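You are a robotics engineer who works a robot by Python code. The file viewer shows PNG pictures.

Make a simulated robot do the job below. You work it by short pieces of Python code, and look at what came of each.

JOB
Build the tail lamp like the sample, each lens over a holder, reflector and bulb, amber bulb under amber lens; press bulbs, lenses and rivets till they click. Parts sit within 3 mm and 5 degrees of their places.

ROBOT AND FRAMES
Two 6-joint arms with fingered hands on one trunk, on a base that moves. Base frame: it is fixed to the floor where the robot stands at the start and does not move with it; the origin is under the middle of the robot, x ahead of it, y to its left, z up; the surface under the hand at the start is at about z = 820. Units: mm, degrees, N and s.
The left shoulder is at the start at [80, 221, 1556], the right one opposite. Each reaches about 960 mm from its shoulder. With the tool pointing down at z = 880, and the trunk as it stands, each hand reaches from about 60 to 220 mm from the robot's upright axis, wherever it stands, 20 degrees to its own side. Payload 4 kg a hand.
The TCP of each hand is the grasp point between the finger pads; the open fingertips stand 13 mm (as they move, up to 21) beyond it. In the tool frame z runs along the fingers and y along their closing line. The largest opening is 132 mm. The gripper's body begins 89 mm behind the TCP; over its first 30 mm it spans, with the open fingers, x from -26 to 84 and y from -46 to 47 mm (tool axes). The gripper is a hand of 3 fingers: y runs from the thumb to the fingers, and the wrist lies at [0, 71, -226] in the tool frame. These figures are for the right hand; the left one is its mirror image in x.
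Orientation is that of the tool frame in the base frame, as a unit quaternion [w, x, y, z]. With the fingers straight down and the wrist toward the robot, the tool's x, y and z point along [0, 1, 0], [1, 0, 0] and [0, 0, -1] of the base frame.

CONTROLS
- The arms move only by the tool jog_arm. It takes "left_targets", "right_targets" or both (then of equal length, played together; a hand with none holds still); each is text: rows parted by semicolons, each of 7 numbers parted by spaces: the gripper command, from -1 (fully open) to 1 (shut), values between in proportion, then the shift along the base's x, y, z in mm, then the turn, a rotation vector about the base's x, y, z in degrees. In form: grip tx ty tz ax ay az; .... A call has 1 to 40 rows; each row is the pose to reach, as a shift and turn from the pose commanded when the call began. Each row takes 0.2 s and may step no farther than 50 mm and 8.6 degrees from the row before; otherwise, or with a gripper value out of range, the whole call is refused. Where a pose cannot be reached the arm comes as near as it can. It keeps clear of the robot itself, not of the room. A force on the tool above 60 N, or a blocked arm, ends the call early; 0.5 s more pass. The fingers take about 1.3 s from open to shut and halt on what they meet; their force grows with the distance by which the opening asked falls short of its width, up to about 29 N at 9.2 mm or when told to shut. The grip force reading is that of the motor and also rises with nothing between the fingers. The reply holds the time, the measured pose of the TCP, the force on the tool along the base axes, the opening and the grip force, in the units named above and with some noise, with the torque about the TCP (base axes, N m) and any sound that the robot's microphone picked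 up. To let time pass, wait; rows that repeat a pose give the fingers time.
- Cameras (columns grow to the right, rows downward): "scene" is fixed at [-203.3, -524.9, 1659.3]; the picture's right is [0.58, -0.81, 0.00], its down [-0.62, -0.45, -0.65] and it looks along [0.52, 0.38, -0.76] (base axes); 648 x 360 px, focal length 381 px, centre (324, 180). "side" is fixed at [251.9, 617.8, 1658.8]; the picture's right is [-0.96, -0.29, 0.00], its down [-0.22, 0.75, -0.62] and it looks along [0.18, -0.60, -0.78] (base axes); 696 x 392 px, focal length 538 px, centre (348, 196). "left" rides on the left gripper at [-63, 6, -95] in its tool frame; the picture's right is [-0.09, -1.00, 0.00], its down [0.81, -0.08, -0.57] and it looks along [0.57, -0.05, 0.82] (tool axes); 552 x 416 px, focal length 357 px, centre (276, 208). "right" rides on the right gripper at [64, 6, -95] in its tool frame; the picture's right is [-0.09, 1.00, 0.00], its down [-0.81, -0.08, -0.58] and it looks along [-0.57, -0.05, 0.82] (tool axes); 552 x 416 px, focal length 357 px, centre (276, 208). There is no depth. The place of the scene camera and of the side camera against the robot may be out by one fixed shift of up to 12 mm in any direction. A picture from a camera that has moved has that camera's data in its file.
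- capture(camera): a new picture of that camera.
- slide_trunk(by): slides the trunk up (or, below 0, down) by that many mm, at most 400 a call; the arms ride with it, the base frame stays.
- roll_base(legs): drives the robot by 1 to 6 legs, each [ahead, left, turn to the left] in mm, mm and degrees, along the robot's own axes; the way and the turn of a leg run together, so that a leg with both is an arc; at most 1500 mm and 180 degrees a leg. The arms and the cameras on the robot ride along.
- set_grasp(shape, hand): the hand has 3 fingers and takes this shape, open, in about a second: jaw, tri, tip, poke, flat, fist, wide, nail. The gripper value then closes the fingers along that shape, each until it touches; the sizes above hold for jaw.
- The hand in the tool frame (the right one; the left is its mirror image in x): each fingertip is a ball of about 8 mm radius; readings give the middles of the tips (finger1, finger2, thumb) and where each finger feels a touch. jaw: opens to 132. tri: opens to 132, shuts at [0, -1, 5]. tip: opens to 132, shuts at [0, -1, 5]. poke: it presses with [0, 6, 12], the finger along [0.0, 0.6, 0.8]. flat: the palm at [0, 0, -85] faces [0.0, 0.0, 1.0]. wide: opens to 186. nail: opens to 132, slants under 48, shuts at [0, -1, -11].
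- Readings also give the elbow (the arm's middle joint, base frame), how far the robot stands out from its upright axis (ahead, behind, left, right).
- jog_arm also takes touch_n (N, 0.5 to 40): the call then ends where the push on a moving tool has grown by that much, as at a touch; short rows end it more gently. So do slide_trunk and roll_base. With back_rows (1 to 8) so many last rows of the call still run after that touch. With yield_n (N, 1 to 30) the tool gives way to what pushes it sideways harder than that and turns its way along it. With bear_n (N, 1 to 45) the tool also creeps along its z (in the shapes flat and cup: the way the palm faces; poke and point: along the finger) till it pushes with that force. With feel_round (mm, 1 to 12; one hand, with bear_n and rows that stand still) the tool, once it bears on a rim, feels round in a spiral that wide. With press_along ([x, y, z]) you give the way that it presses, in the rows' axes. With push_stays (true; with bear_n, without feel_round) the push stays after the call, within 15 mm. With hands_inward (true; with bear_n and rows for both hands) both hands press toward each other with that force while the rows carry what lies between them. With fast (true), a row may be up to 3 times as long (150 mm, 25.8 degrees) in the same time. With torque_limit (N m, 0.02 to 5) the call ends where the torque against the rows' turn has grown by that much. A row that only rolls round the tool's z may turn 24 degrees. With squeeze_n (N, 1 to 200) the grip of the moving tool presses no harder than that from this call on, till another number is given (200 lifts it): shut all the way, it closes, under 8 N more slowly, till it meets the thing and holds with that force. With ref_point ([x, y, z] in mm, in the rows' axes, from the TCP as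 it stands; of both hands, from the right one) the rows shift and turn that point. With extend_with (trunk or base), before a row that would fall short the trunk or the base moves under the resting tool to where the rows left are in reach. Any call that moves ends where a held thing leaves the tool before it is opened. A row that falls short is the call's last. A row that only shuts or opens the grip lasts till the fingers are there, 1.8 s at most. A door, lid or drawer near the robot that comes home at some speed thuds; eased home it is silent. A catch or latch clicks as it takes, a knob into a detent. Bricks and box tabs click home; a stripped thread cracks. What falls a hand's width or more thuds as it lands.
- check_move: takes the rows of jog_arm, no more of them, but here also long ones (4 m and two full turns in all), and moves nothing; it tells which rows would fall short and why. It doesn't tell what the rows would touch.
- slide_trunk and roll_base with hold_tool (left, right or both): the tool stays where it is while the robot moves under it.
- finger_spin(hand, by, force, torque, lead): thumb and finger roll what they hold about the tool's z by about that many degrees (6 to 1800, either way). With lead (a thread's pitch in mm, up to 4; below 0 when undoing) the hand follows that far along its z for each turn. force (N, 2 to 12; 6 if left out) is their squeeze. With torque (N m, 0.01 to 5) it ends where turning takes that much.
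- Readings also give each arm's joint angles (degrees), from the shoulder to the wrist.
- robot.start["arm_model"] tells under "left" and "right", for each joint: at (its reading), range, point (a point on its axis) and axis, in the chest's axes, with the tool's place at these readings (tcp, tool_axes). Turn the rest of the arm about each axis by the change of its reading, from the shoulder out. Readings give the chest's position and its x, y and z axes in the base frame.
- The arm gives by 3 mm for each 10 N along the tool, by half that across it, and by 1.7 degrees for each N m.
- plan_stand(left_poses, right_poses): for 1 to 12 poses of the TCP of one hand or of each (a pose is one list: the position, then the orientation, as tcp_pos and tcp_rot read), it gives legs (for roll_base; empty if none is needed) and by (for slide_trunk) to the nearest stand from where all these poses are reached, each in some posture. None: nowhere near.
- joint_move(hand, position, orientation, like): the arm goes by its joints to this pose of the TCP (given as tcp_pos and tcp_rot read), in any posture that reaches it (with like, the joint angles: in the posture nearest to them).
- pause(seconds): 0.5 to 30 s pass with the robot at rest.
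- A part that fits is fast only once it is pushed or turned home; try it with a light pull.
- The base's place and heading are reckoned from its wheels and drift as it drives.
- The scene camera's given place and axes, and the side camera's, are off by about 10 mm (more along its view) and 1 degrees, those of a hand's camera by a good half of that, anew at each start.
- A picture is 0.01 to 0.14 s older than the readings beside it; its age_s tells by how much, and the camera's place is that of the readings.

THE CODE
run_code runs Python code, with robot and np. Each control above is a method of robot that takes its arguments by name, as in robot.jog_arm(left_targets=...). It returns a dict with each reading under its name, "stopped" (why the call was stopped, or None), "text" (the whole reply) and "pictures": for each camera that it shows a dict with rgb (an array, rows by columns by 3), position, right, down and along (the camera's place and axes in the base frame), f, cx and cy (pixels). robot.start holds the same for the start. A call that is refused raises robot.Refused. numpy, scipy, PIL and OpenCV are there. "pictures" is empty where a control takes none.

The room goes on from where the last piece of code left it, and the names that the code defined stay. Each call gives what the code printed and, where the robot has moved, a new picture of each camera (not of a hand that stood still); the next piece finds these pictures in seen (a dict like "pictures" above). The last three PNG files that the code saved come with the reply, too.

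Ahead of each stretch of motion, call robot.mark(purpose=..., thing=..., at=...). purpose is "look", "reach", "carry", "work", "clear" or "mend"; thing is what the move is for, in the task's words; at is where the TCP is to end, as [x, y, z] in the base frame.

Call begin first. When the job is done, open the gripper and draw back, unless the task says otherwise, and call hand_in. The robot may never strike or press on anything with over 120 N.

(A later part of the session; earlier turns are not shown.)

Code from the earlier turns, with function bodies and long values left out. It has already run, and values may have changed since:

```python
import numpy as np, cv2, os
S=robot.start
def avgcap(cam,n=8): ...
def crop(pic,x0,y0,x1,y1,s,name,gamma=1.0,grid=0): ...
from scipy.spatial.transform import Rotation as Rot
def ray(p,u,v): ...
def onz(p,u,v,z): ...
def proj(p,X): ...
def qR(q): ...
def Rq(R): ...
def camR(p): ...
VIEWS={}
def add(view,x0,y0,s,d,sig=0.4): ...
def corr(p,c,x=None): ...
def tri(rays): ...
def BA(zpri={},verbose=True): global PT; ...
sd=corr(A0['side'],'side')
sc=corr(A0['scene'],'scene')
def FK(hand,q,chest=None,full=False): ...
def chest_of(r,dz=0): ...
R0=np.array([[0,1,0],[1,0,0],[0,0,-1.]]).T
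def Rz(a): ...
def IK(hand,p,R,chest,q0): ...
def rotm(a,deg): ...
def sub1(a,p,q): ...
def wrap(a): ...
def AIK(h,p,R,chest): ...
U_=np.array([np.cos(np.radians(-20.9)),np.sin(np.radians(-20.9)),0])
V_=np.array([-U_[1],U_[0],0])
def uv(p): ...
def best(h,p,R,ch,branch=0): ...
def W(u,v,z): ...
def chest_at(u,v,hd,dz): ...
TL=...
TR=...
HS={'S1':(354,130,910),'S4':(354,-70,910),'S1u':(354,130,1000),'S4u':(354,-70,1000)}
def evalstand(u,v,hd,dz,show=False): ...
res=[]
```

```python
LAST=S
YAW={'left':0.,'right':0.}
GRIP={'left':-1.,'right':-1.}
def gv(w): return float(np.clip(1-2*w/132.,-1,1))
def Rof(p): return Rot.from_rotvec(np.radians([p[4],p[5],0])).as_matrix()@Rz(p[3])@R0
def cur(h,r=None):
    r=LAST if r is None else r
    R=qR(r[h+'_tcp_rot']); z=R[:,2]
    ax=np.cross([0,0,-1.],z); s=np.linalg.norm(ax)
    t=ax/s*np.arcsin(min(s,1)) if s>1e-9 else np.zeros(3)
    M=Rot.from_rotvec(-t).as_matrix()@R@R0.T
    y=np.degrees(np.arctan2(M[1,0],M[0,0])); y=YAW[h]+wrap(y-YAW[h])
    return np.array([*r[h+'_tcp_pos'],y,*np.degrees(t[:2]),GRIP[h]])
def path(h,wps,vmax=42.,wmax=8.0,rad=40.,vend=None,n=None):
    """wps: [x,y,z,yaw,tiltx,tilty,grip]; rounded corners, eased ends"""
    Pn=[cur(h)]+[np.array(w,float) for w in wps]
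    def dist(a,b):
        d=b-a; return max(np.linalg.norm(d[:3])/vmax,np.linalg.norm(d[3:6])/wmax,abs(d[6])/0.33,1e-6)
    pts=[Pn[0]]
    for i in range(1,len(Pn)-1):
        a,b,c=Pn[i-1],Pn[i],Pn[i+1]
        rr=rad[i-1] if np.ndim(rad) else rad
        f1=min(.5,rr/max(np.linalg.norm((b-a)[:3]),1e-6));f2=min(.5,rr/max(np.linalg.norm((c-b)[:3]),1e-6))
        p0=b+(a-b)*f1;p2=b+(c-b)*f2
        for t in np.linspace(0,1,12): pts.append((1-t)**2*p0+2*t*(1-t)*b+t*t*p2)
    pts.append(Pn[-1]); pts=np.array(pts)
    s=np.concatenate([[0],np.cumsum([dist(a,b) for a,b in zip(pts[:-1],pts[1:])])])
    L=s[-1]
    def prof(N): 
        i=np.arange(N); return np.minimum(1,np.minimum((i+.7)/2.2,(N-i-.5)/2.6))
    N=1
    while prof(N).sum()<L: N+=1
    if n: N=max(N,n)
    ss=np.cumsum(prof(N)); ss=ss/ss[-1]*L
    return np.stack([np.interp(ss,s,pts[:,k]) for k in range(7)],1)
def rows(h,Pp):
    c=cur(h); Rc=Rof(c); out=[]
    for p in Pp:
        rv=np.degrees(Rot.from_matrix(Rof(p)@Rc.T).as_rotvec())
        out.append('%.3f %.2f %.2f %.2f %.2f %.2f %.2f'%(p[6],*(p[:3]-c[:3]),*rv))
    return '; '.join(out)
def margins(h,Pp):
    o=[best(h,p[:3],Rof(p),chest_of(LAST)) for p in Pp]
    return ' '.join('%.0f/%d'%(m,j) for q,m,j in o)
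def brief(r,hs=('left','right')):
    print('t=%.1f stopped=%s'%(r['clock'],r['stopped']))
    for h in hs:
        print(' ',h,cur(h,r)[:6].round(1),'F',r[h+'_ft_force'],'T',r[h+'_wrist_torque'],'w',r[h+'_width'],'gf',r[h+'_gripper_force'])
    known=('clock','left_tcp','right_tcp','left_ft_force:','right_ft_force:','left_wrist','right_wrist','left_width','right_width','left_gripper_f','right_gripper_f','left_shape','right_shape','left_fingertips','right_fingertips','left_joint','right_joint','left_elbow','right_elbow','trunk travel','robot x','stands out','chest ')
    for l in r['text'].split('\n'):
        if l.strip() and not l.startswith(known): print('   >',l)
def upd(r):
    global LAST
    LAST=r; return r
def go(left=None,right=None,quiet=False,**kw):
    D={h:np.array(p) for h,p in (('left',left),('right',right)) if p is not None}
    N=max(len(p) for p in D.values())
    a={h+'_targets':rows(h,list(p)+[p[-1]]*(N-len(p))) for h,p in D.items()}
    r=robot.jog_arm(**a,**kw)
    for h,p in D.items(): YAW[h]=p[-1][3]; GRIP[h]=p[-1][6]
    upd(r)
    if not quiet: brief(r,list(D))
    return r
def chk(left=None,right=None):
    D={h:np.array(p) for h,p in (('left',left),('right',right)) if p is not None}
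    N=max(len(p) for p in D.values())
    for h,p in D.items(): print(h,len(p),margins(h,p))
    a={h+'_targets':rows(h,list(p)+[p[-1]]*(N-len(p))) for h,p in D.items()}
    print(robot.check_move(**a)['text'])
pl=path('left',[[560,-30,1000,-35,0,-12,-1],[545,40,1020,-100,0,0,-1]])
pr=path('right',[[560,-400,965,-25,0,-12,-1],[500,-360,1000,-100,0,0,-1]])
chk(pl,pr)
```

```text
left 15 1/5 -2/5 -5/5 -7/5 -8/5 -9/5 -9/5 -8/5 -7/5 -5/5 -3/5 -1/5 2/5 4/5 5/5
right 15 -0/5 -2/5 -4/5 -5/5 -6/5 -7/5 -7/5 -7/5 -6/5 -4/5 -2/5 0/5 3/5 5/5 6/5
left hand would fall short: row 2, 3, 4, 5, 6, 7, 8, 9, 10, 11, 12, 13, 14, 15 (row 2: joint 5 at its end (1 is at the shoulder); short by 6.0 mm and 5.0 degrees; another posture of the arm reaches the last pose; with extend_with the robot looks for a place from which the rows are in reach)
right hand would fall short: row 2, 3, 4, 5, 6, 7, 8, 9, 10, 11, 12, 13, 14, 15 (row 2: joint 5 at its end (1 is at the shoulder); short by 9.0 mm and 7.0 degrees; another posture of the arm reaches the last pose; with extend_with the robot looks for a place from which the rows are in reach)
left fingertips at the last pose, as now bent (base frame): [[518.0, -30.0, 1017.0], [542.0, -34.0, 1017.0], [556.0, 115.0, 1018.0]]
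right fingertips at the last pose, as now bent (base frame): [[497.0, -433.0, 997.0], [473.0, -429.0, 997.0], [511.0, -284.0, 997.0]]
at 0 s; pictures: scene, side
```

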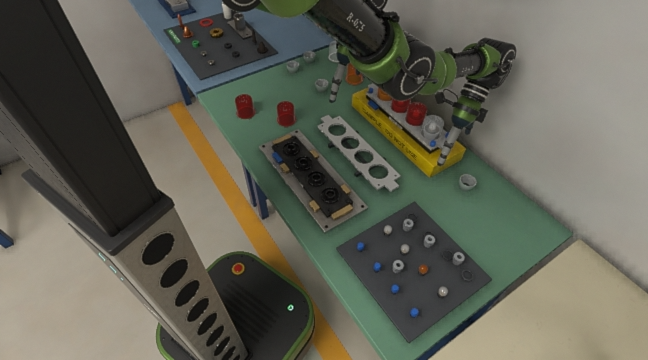

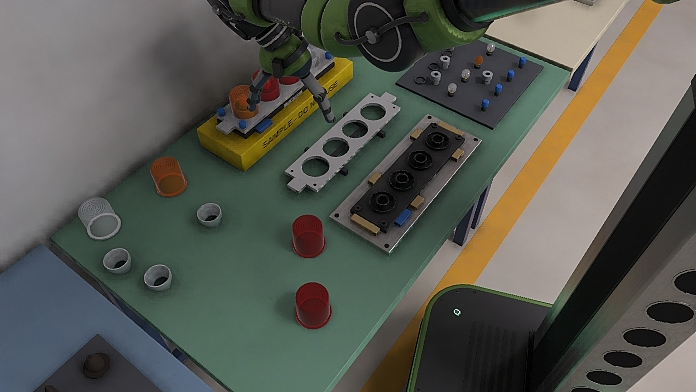

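```python
def par(h,p,R,yaw_ref,g):
    z=R[:,2]; ax=np.cross([0,0,-1.],z); s=np.linalg.norm(ax)
    t=ax/s*np.arcsin(min(s,1)) if s>1e-9 else np.zeros(3)
    M=Rot.from_rotvec(-t).as_matrix()@R@R0.T
    y=np.degrees(np.arctan2(M[1,0],M[0,0])); y=yaw_ref+wrap(y-yaw_ref)
    return np.array([*p,y,*np.degrees(t[:2]),g])
def jwps(h,goal,k=8,start=None):
    ch=chest_of(LAST); c=cur(h) if start is None else np.array(start,float); goal=np.array(goal,float)
    q0=best(h,c[:3],Rof(c),ch)[0]; q1=best(h,goal[:3],Rof(goal),ch)[0]
    out=[];y=c[3]
    for t in np.linspace(0,1,k+1)[1:-1]:
        p,R=FK(h,q0+(q1-q0)*t,ch); w=par(h,p,R,y,c[6]+(goal[6]-c[6])*t); y=w[3]; out.append(w)
    return out+[goal]
for h,g in (('left',[540,60,1010,-125,0,0,-1]),('right',[441,-304,990,-150,0,0,-1])):
    w=jwps(h,g); print(np.array(w).round(0))
pl=path('left',jwps('left',[540,60,1010,-125,0,0,-1]))
pr=path('right',jwps('right',[441,-304,990,-150,0,0,-1]))
chk(pl,pr)
```

```text
[[ 583.  -68.  976.  -14.   -7.   -7.   -1.]
 [ 594.  -70.  972.  -30.  -13.  -10.   -1.]
 [ 596.  -67.  972.  -46.  -17.  -11.   -1.]
 [ 592.  -57.  975.  -64.  -20.  -10.   -1.]
 [ 582.  -40.  979.  -80.  -20.   -7.   -1.]
 [ 569.  -15.  985.  -97.  -16.   -4.   -1.]
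 [ 555.   19.  994. -112.   -9.   -2.   -1.]
 [ 540.   60. 1010. -125.    0.    0.   -1.]]
[[ 579. -415.  928.  -16.   -9.   -7.   -1.]
 [ 577. -426.  922.  -34.  -17.  -11.   -1.]
 [ 564. -430.  923.  -53.  -24.  -11.   -1.]
 [ 542. -426.  928.  -74.  -27.   -8.   -1.]
 [ 515. -411.  935.  -95.  -27.   -4.   -1.]
 [ 487. -385.  946. -115.  -21.   -0.   -1.]
 [ 462. -348.  963. -133.  -12.    1.   -1.]
 [ 441. -304.  990. -150.    0.    0.   -1.]]
left 20 3/5 3/5 4/5 5/5 6/5 7/5 8/5 9/5 10/5 11/5 12/5 13/5 14/5 15/5 16/5 18/5 19/5 20/5 20/5 21/5
right 23 1/5 3/5 4/5 6/5 8/5 10/5 12/5 13/5 15/5 17/5 19/5 21/5 22/5 24/5 26/5 28/5 29/5 31/5 33/5 35/5 37/5 36/3 36/3
every row is in reach
left fingertips at the last pose, as now bent (base frame): [[486.0, 7.0, 1007.0], [505.0, -7.0, 1007.0], [581.0, 122.0, 1008.0]]
right fingertips at the last pose, as now bent (base frame): [[381.0, -349.0, 987.0], [369.0, -328.0, 987.0], [504.0, -264.0, 987.0]]
at 0 s; pictures: scene, side
```

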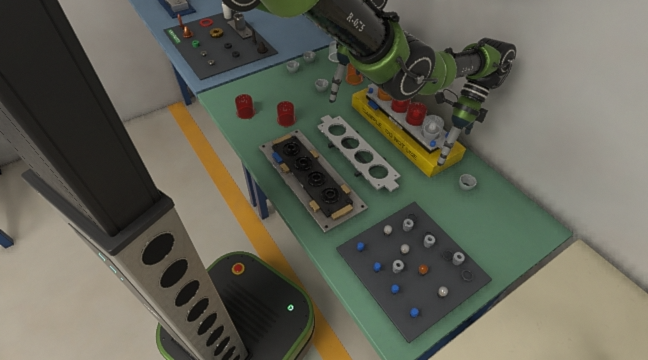

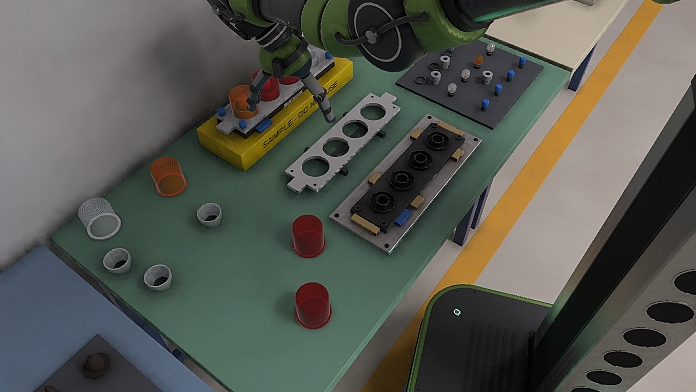

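```python
p=tri([ray(sd,190+368/7,40+588/7),ray(sc,330+325/8,55+282/8)]);print('sample rivet',uv(p))
p=tri([ray(sd,190+966/7,40+107/7),ray(sc,330+823/8,55+706/8)]);print('sample rivet',uv(p))
for z in (920,930,940,950): print(uv(onz(sd,190+357/7,40+370/7,z)),uv(onz(sc,330+698/8,55+428/8,z)))
def tips(h,p):
    T=np.array(LAST[h+'_fingertips']); return (Rof(p)@T.T).T+p[:3]
wl=jwps('left',[540,60,1010,-125,0,0,-1]); 
for i,w in enumerate(wl[:-1]): w[:3]+=np.array([-20,5,12])*min(1,(i+1)/3,(7-i)/2)
pl=path('left',wl)
for p in pl[:14]: print([tuple(uv(t)) for t in tips('left',p)[[0,2]]].__repr__().replace('np.float64',''))
print()
for p in pr[:14]: print([tuple(uv(t)) for t in tips('right',p)[[0,2]]].__repr__().replace('np.float64',''))
chk(pl,pr)
```

```text
sample rivet [668. 170. 912.]
sample rivet [ 670. -107.  911.]
[730. 110. 920.] [723.  19. 920.]
[720. 117. 930.] [714.  11. 930.]
[711. 125. 940.] [704.   3. 940.]
[701. 132. 950.] [694.  -5. 950.]
[((625.0), (155.0), (981.0)), ((481.0), (117.0), (980.0))]
[((631.0), (149.0), (983.0)), ((484.0), (124.0), (975.0))]
[((635.0), (141.0), (986.0)), ((487.0), (133.0), (969.0))]
[((637.0), (133.0), (990.0)), ((491.0), (142.0), (963.0))]
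[((636.0), (126.0), (994.0)), ((493.0), (151.0), (960.0))]
[((632.0), (118.0), (999.0)), ((495.0), (161.0), (957.0))]
[((625.0), (111.0), (1003.0)), ((496.0), (171.0), (956.0))]
[((617.0), (106.0), (1006.0)), ((498.0), (181.0), (955.0))]
[((607.0), (102.0), (1009.0)), ((500.0), (191.0), (955.0))]
[((595.0), (99.0), (1010.0)), ((502.0), (203.0), (956.0))]
[((582.0), (99.0), (1010.0)), ((503.0), (214.0), (958.0))]
[((566.0), (100.0), (1011.0)), ((503.0), (226.0), (961.0))]
[((549.0), (104.0), (1010.0)), ((502.0), (239.0), (966.0))]
[((531.0), (111.0), (1010.0)), ((501.0), (252.0), (971.0))]

[((743.0), (-137.0), (936.0)), ((605.0), (-197.0), (936.0))]
[((750.0), (-146.0), (935.0)), ((608.0), (-194.0), (927.0))]
[((758.0), (-158.0), (934.0)), ((613.0), (-190.0), (917.0))]
[((763.0), (-170.0), (935.0)), ((616.0), (-186.0), (908.0))]
[((764.0), (-183.0), (937.0)), ((619.0), (-182.0), (901.0))]
[((763.0), (-196.0), (940.0)), ((621.0), (-178.0), (896.0))]
[((758.0), (-208.0), (944.0)), ((622.0), (-173.0), (892.0))]
[((750.0), (-220.0), (948.0)), ((622.0), (-168.0), (889.0))]
[((740.0), (-231.0), (951.0)), ((622.0), (-163.0), (888.0))]
[((727.0), (-241.0), (955.0)), ((621.0), (-158.0), (888.0))]
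[((712.0), (-249.0), (958.0)), ((619.0), (-153.0), (889.0))]
[((694.0), (-255.0), (961.0)), ((617.0), (-147.0), (892.0))]
[((675.0), (-260.0), (963.0)), ((614.0), (-140.0), (895.0))]
[((655.0), (-262.0), (964.0)), ((611.0), (-134.0), (900.0))]
left 20 2/5 2/5 2/5 2/5 2/5 3/5 3/5 4/5 6/5 7/5 8/5 9/5 11/5 12/5 14/5 15/5 17/5 19/5 20/5 21/5
right 23 1/5 3/5 4/5 6/5 8/5 10/5 12/5 13/5 15/5 17/5 19/5 21/5 22/5 24/5 26/5 28/5 29/5 31/5 33/5 35/5 37/5 36/3 36/3
every row is in reach
left fingertips at the last pose, as now bent (base frame): [[486.0, 7.0, 1007.0], [505.0, -7.0, 1007.0], [581.0, 122.0, 1008.0]]
right fingertips at the last pose, as now bent (base frame): [[381.0, -349.0, 987.0], [369.0, -328.0, 987.0], [504.0, -264.0, 987.0]]
at 0 s; pictures: scene, side
```

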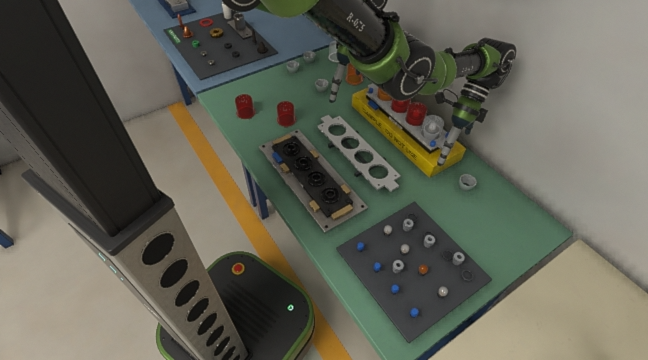

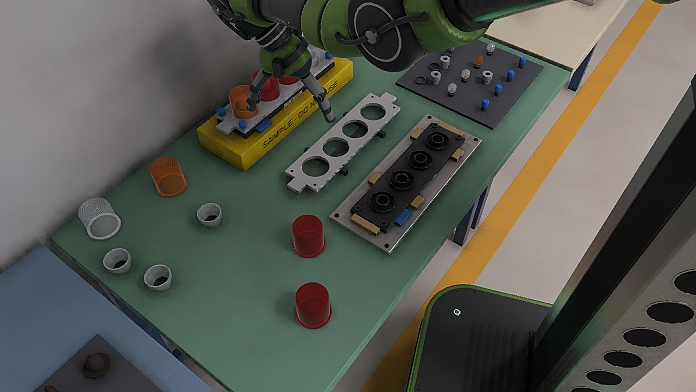

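```python
wr=jwps('right',[441,-304,990,-150,0,0,-1])
for i,w in enumerate(wr[:-1]): w[:3]+=np.array([-12,-10,22])*min(1,(i+1)/3.5,(7-i)/2)
pr=path('right',wr)
print(margins('right',pr))
c=robot.check_move(left_targets=rows('left',list(pl)+[pl[-1]]*(len(pr)-len(pl))),right_targets=rows('right',pr))['text']; print(c)
print([tuple(float(x) for x in uv(tips('right',p)[2])) for p in pr[:14]])
if c.startswith('every row'):
    robot.mark(purpose='reach',thing='holder and reflector',at=[441,-304,990])
    r=go(pl,pr); print(r['text'])
```

```text
1/5 2/5 3/5 4/5 5/5 7/5 8/5 10/5 11/5 13/5 14/5 16/5 18/5 20/5 22/5 23/5 26/5 28/5 31/5 33/5 36/5 36/3 36/3
every row is in reach
left fingertips at the last pose, as now bent (base frame): [[486.0, 7.0, 1007.0], [505.0, -7.0, 1007.0], [581.0, 122.0, 1008.0]]
right fingertips at the last pose, as now bent (base frame): [[381.0, -349.0, 987.0], [369.0, -328.0, 987.0], [504.0, -264.0, 987.0]]
[(605.0, -197.0, 936.0), (607.0, -196.0, 930.0), (611.0, -193.0, 922.0), (613.0, -191.0, 916.0), (615.0, -188.0, 911.0), (616.0, -185.0, 908.0), (617.0, -182.0, 907.0), (616.0, -179.0, 906.0), (615.0, -175.0, 907.0), (614.0, -171.0, 908.0), (612.0, -166.0, 911.0), (609.0, -160.0, 914.0), (606.0, -154.0, 917.0), (603.0, -147.0, 922.0)]
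t=5.8 stopped=None
  left [ 536.9   61.6 1011.5 -124.7   -0.1    0.4] F [-0.5, 0.1, 0.6] T [0.02, 0.01, -0.02] w 131.9 gf 0.1
  right [ 439.6 -303.2  991.4 -149.7   -0.1    0.2] F [0.6, -0.1, -0.8] T [-0.01, -0.02, 0.0] w 131.9 gf 0.1
   > left joints allow a turn about the tool's z of: [60.0, -30.0]
   > right joints allow a turn about the tool's z of: [30.0, -60.0]
clock: 5.8
left_tcp_pos: [536.9, 61.6, 1011.5]
left_tcp_rot: [0.002, 0.955, -0.298, -0.003]
left_ft_force: [-0.5, 0.1, 0.6]
left_wrist_torque: [0.02, 0.01, -0.02]
left_width: 131.9
left_gripper_force: 0.1
left_shape: jaw
left_fingertips: [[-11.8, 74.0, 5.2], [12.0, 74.1, 4.8], [-0.1, -74.9, 3.3]]
left_joint angles: [-27.5, 14.0, 0.0, 88.7, -39.6, -95.2, -103.7]
left_elbow: [192.7, 160.0, 1198.5]
right_tcp_pos: [439.6, -303.2, 991.4]
right_tcp_rot: [0.002, 0.867, -0.498, -0.001]
right_ft_force: [0.6, -0.1, -0.8]
right_wrist_torque: [-0.01, -0.02, 0.0]
right_width: 131.9
right_gripper_force: 0.1
right_shape: jaw
right_fingertips: [[12.3, 74.2, 5.2], [-12.6, 74.4, 5.0], [0.0, -75.2, 3.9]]
right_joint angles: [21.4, -9.4, 0.0, 112.2, 30.9, -77.3, 128.5]
right_elbow: [55.9, -213.3, 1178.3]
left joints allow a turn about the tool's z of: [60.0, -30.0]
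right joints allow a turn about the tool's z of: [30.0, -60.0]
trunk travel left (down, up): [-808.0, 32.0]
robot x, y, heading: [1.3, 1.3, 0.0]
stands out: [594.0, 290.0, 317.0, 400.0]
chest position: [4.5, -1.2, 1555.8]
chest axes: [[1.0, 0.0, -0.0018], [0.0, 1.0, 0.0006], [0.0018, -0.0006, 1.0]]
at 6 s; pictures: scene, right, left, side
```

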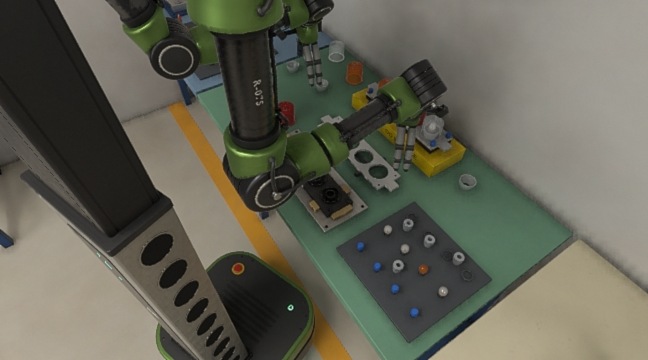

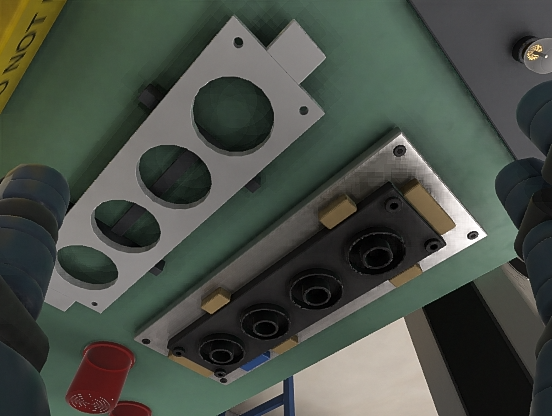

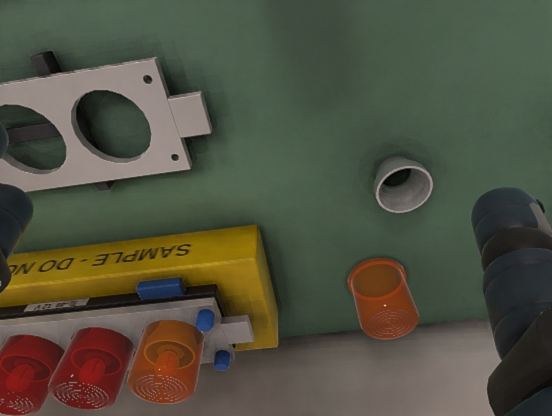

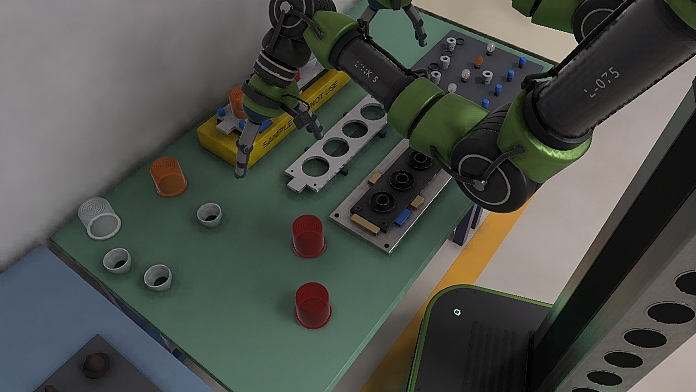

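```python
def avgcap(cam,n=5):
    ims=[];ps=[];rs=[]
    for i in range(n):
        r=robot.capture(camera=cam)
        p=r['pictures'][cam]; ps.append(p)
        ims.append(p['rgb'].astype(np.float32))
    q=dict(p); q['rgb']=np.clip(np.mean(ims,0)+.5,0,255).astype(np.uint8)
    for k in ('position','right','down','along'): q[k]=np.mean([a[k] for a in ps],0)
    q['psd']=np.std([a['position'] for a in ps],0)
    return q
def snap(name,cam,n=5):
    VIEWS[name]=dict(cam=cam,pic=avgcap(cam,n),st=LAST); return VIEWS[name]['pic']
for c in ('left','right'):
    p=snap(c+'1',c); print(p['position'],p['psd'],p['along'])
print(robot.capture(camera='left').keys())
crop(VIEWS['right1']['pic'],30,0,340,330,4,'a.png',0.7,20)
crop(VIEWS['right1']['pic'],120,110,500,400,4,'b.png',0.55,20)
crop(VIEWS['left1']['pic'],0,40,460,416,3,'c.png',0.7,20)
```

```text
[ 483.2   93.4 1105. ] [0. 0. 0.] [ 0.5  -0.28 -0.82]
[ 467.5 -360.6 1087. ] [0. 0. 0.] [-0.24  0.52 -0.82]
dict_keys(['stopped', 'text', 'taken', 'pictures'])
at 6 s; pictures: a.png, b.png, c.png
```

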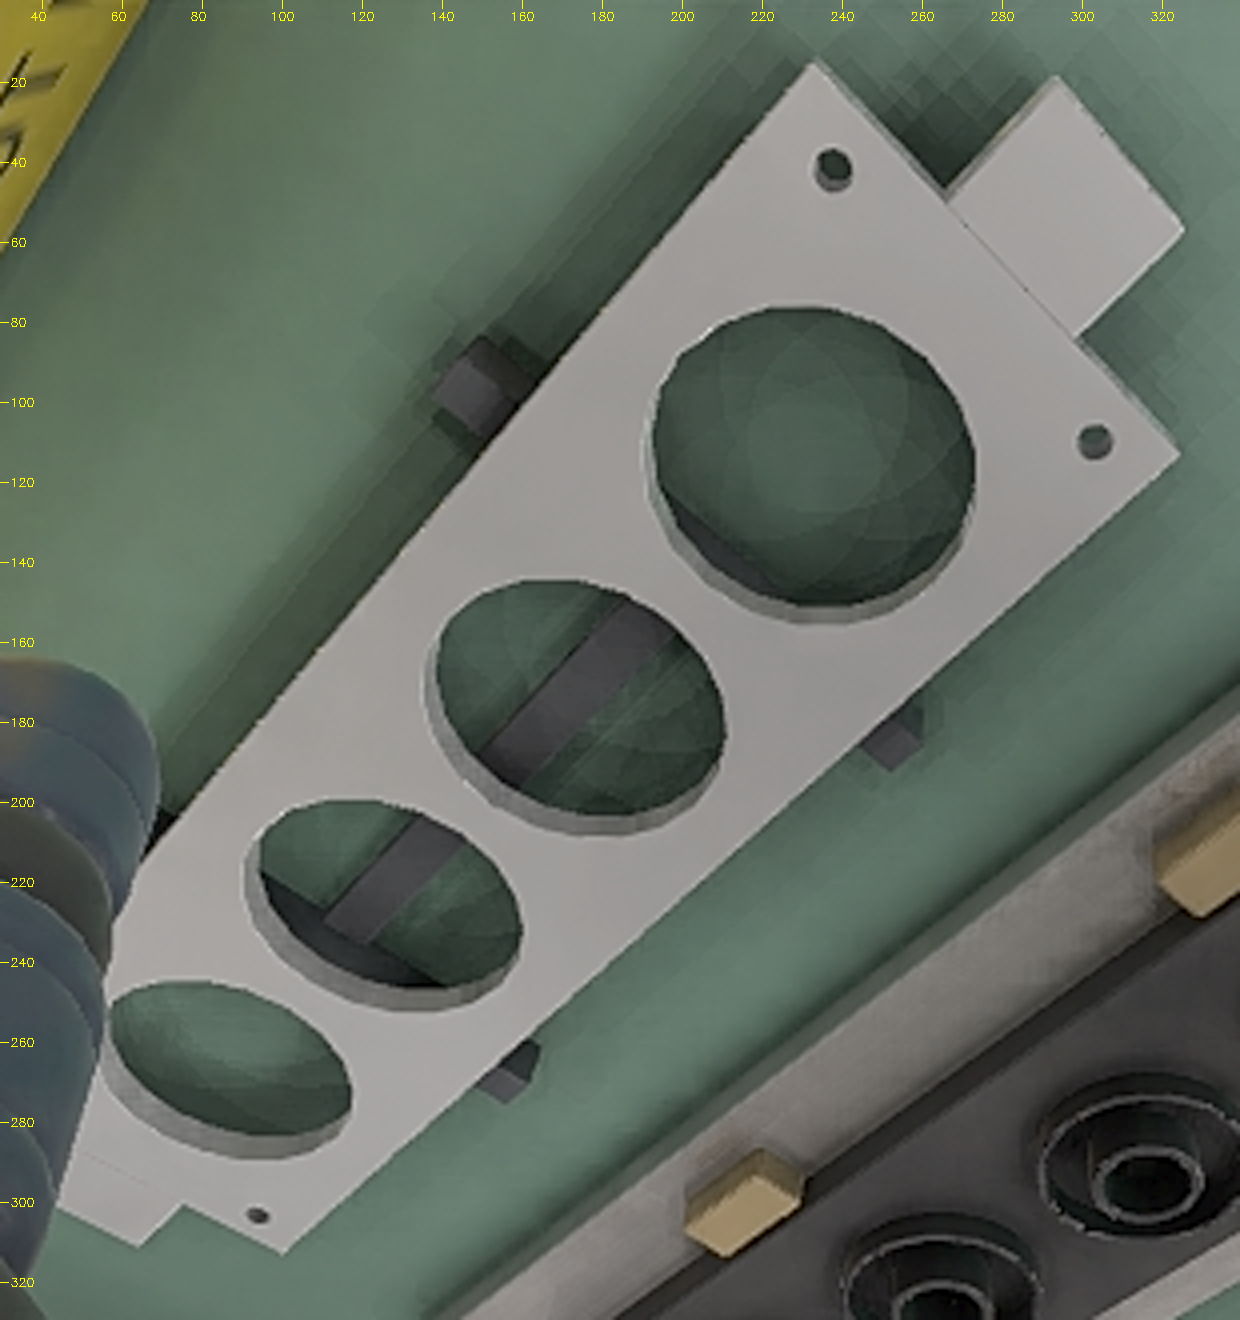

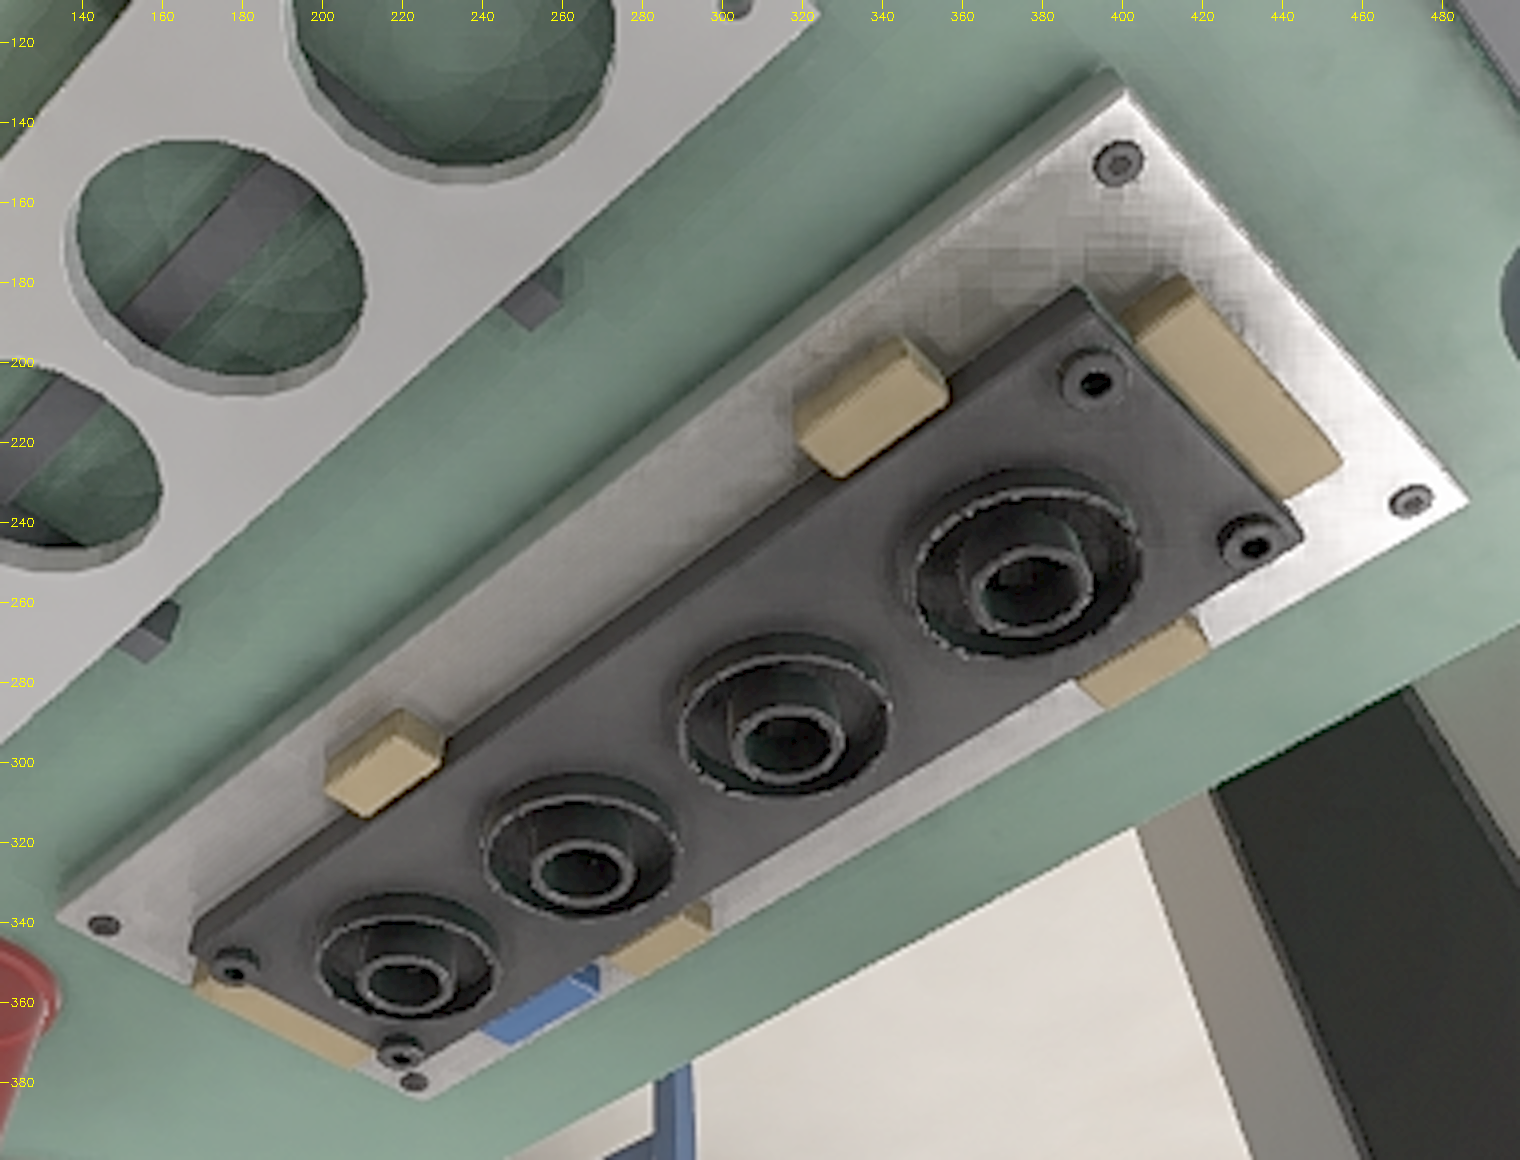

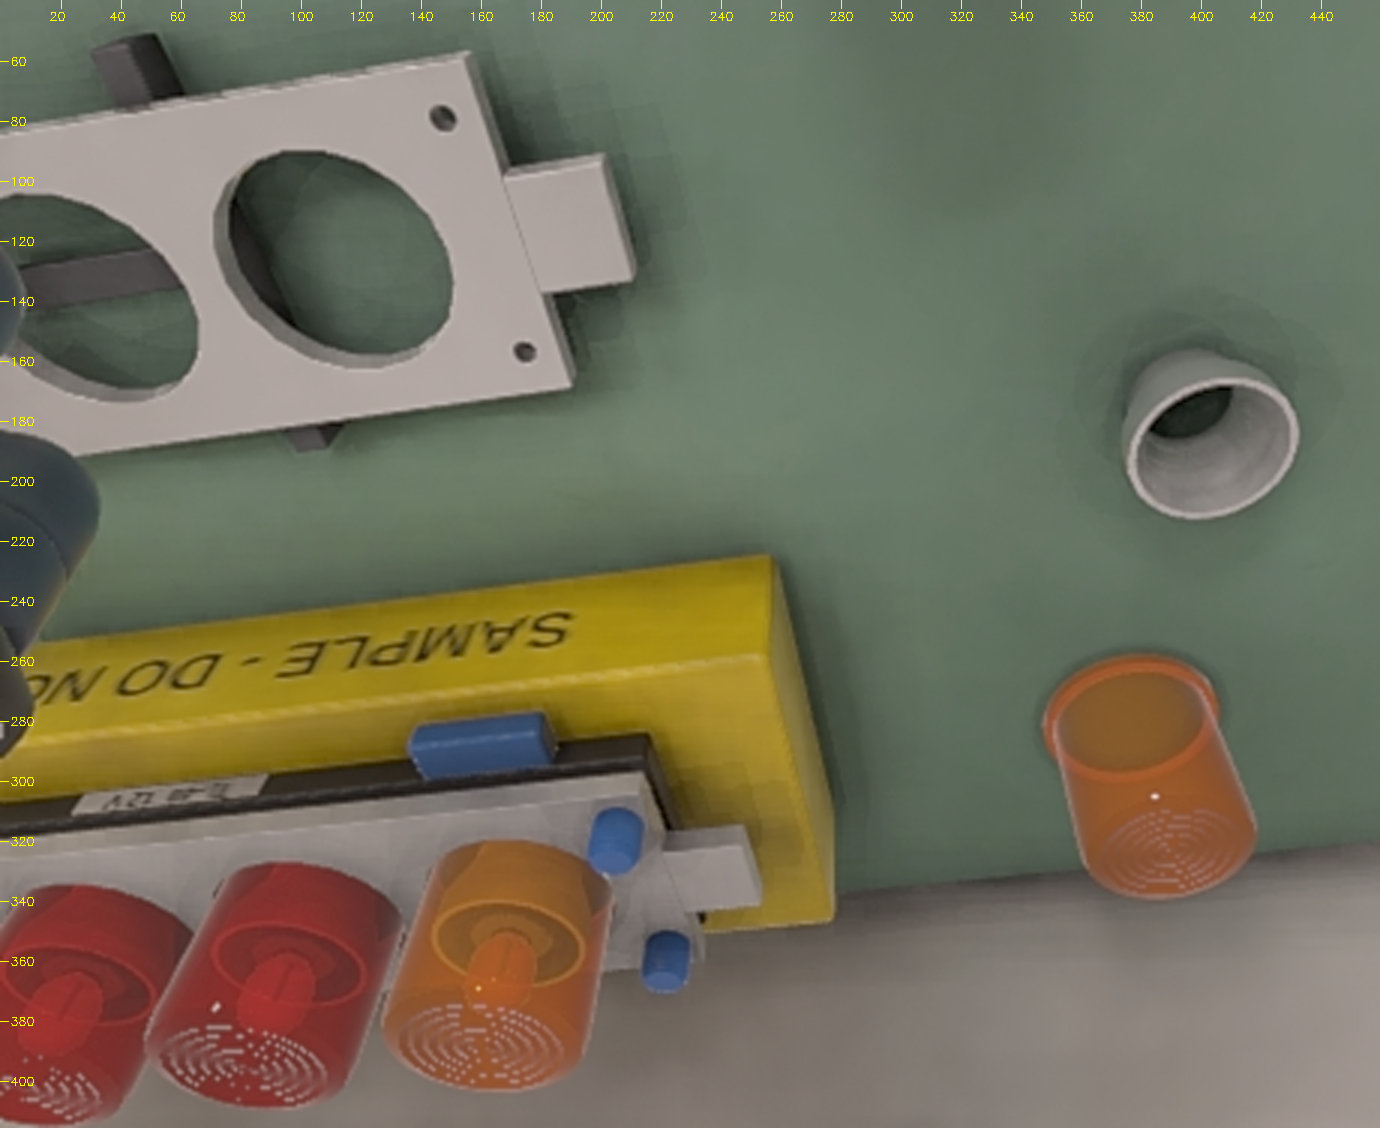

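```python
add('right1',30,0,4,dict(B3=(833,170),B4=(1095,442),B2=(258,1216),C2=(283,1254),T2=(137,1247)),0.3)
add('right1',120,110,4,dict(F1=(1118,163),F2=(1411,501),F3=(104,926),F4=(414,1082),S4=(1031,590),S3=(787,745),S2=(582,873),S1=(404,983),H3=(1096,383),H4=(1254,547),H1=(234,972),H2=(401,1057)),0.4)
add('left1',0,40,3,dict(B2=(443,118),B1=(525,351),C2=(467,57),C1=(572,386),T2=(602,160),T1=(632,280),R1=(1213,449),La=(1170,848)),0.4)
add('left0',0,0,2.5,dict(C1=(593,291),C2=(863,414),T1=(650,405),T2=(739,443)),0.5)
add('side0',40,130,4,dict(La=(498,148)),0.5)
add('side0',320,105,7,dict(H3=(800,140),H4=(968,224)),0.6)
BA()
for n in PT: print(n,(np.array([PT[n]@U_,PT[n]@V_,PT[n][2]])).round(1),end='; ')
```

```text
scene [  5.64   6.35 -15.98  -0.85   0.14  -0.35]
side [ -4.74  -3.23 -16.95  -0.03   0.29   0.34]
left [ 5.2   3.13  8.33 -0.12  0.6  -0.12]
right [-1.31  8.44  7.69 -0.16 -0.06 -0.06]
B1 [566.  -35.9 847.9]
B2 [509.4 -15.  847.9]
B3 [ 466.6 -301.3  847.8]
B4 [ 410.2 -280.   847.8]
C1 [580.3 -31.5 847.4]
C2 [501.5  -1.9 847.5]
F1 [ 327.7 -280.1  839.1]
F2 [ 218.5 -239.3  839.2]
F3 [447.4  39.6 839.1]
F4 [338.5  80.8 839.1]
H1 [410.7  21.8 854.3]
H2 [354.2  43.2 854.1]
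H3 [ 311.5 -243.2  854.2]
H4 [ 255.2 -221.9  854.3]
Ha [ 339.  -407.5  859.7]
Hb [ 328.2 -471.5  859.7]
Hd [ 222.1 -442.5  859.7]
L1 [480.5 108.7 884.6]
L2 [428.7 237.7 884.5]
La [796.8  52.2 882.5]
M1 [ 429.7 -382.5  831.8]
M2 [ 186.5 -292.5  831.8]
M3 [  91.3 -545.3  831.9]
M4 [ 333.3 -635.2  831.9]
R1 [678.6 112.  853.2]
R2 [705.6 262.5 853.2]
R3 [792.6 252.3 853.3]
R4 [ 565.1 -472.9  853.3]
S1 [369.1  -4.  861.4]
S2 [344.8 -67.8 861.4]
S3 [ 320.8 -131.7  861.5]
S4 [ 296.7 -196.1  861.4]
T1 [562.9   0.3 848.6]
T2 [535.4  10.9 847.4]
b1 [ 294.  -374.   855.8]
b2 [ 271.6 -434.3  855.8]
b3 [ 249.1 -494.4  855.8]
b4 [ 226.5 -554.1  855.8]
r1 [ 214.3 -343.9  854.3]
r2 [ 191.6 -404.4  854.3]
r3 [ 169.  -464.4  854.3]
r4 [ 146.6 -524.   854.2]
rms 0.34755640607813165 []
B1 [541.6 168.4 847.9]; B2 [481.3 167.7 847.9]; B3 [ 543.3 -115.   847.8]; B4 [ 483.2 -115.3  847.8]; C1 [553.3 177.6 847.4]; C2 [469.2 177.2 847.5]; F1 [ 406.1 -144.7  839.1]; F2 [ 289.5 -145.6  839.2]; F3 [403.9 196.7 839.1]; F4 [287.4 196.2 839.1]; H1 [375.9 166.8 854.3]; H2 [315.5 166.7 854.1]; H3 [ 377.7 -116.1  854.2]; H4 [ 317.6 -116.3  854.3]; Ha [ 462.  -259.8  859.7]; Hb [ 474.9 -323.4  859.7]; Hd [ 365.3 -334.1  859.7]; L1 [410.1 273.  884.6]; L2 [315.7 375.  884.5]; La [725.7 333.  882.5]; M1 [ 537.9 -204.   831.8]; M2 [ 278.5 -206.7  831.8]; M3 [ 279.8 -476.8  831.9]; M4 [ 538.  -474.5  831.9]; R1 [594.  346.7 853.2]; R2 [565.5 496.9 853.2]; R3 [650.4 518.5 853.3]; R4 [ 696.6 -240.2  853.3]; S1 [346.2 127.9 861.4]; S2 [346.3  59.6 861.4]; S3 [346.7  -8.6 861.5]; S4 [347.2 -77.4 861.4]; T1 [525.7 201.  848.6]; T2 [496.3 201.2 847.4]; b1 [ 408.1 -244.5  855.8]; b2 [ 408.7 -308.8  855.8]; b3 [ 409.1 -373.   855.8]; b4 [ 409.3 -436.8  855.8]; r1 [ 322.9 -244.9  854.3]; r2 [ 323.2 -309.5  854.3]; r3 [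 323.5 -373.5  854.3]; r4 [ 323.9 -437.3  854.2];
at 6 s; pictures: none, as the robot has not moved
```

```python
robot.mark(purpose='reach',thing='holder',at=[346,-398,991])
r=robot.roll_base(legs=[[72,91,-27]])
YAW['left']-=27; YAW['right']-=27
upd(r); brief(r); print(r['robot x, y, heading'],r['chest position'],r['chest axes'])
for c in ('left','right'): snap(c+'2',c)
crop(VIEWS['right2']['pic'],0,0,552,416,2.5,'a.png',0.7,20)
crop(VIEWS['left2']['pic'],0,0,552,416,2.5,'b.png',0.7,20)
```

```text
t=8.3 stopped=None
  left [ 594.5 -126.4 1012.9 -152.4    0.1    0.4] F [0.7, -0.1, 0.3] T [-0.01, 0.04, 0.03] w 131.9 gf 0.1
  right [ 340.6 -402.9  992.3 -177.4   -0.1    0.1] F [-0.5, 1.0, 0.3] T [-0.02, 0.01, 0.01] w 131.9 gf 0.0
[94.5, 68.2, -27.4] [92.9, 67.0, 1555.1] [[0.8854, -0.4648, -0.0016], [0.4648, 0.8854, 0.0008], [0.001, -0.0015, 1.0]]
at 8 s; pictures: scene, right, left, side, a.png, b.png
```

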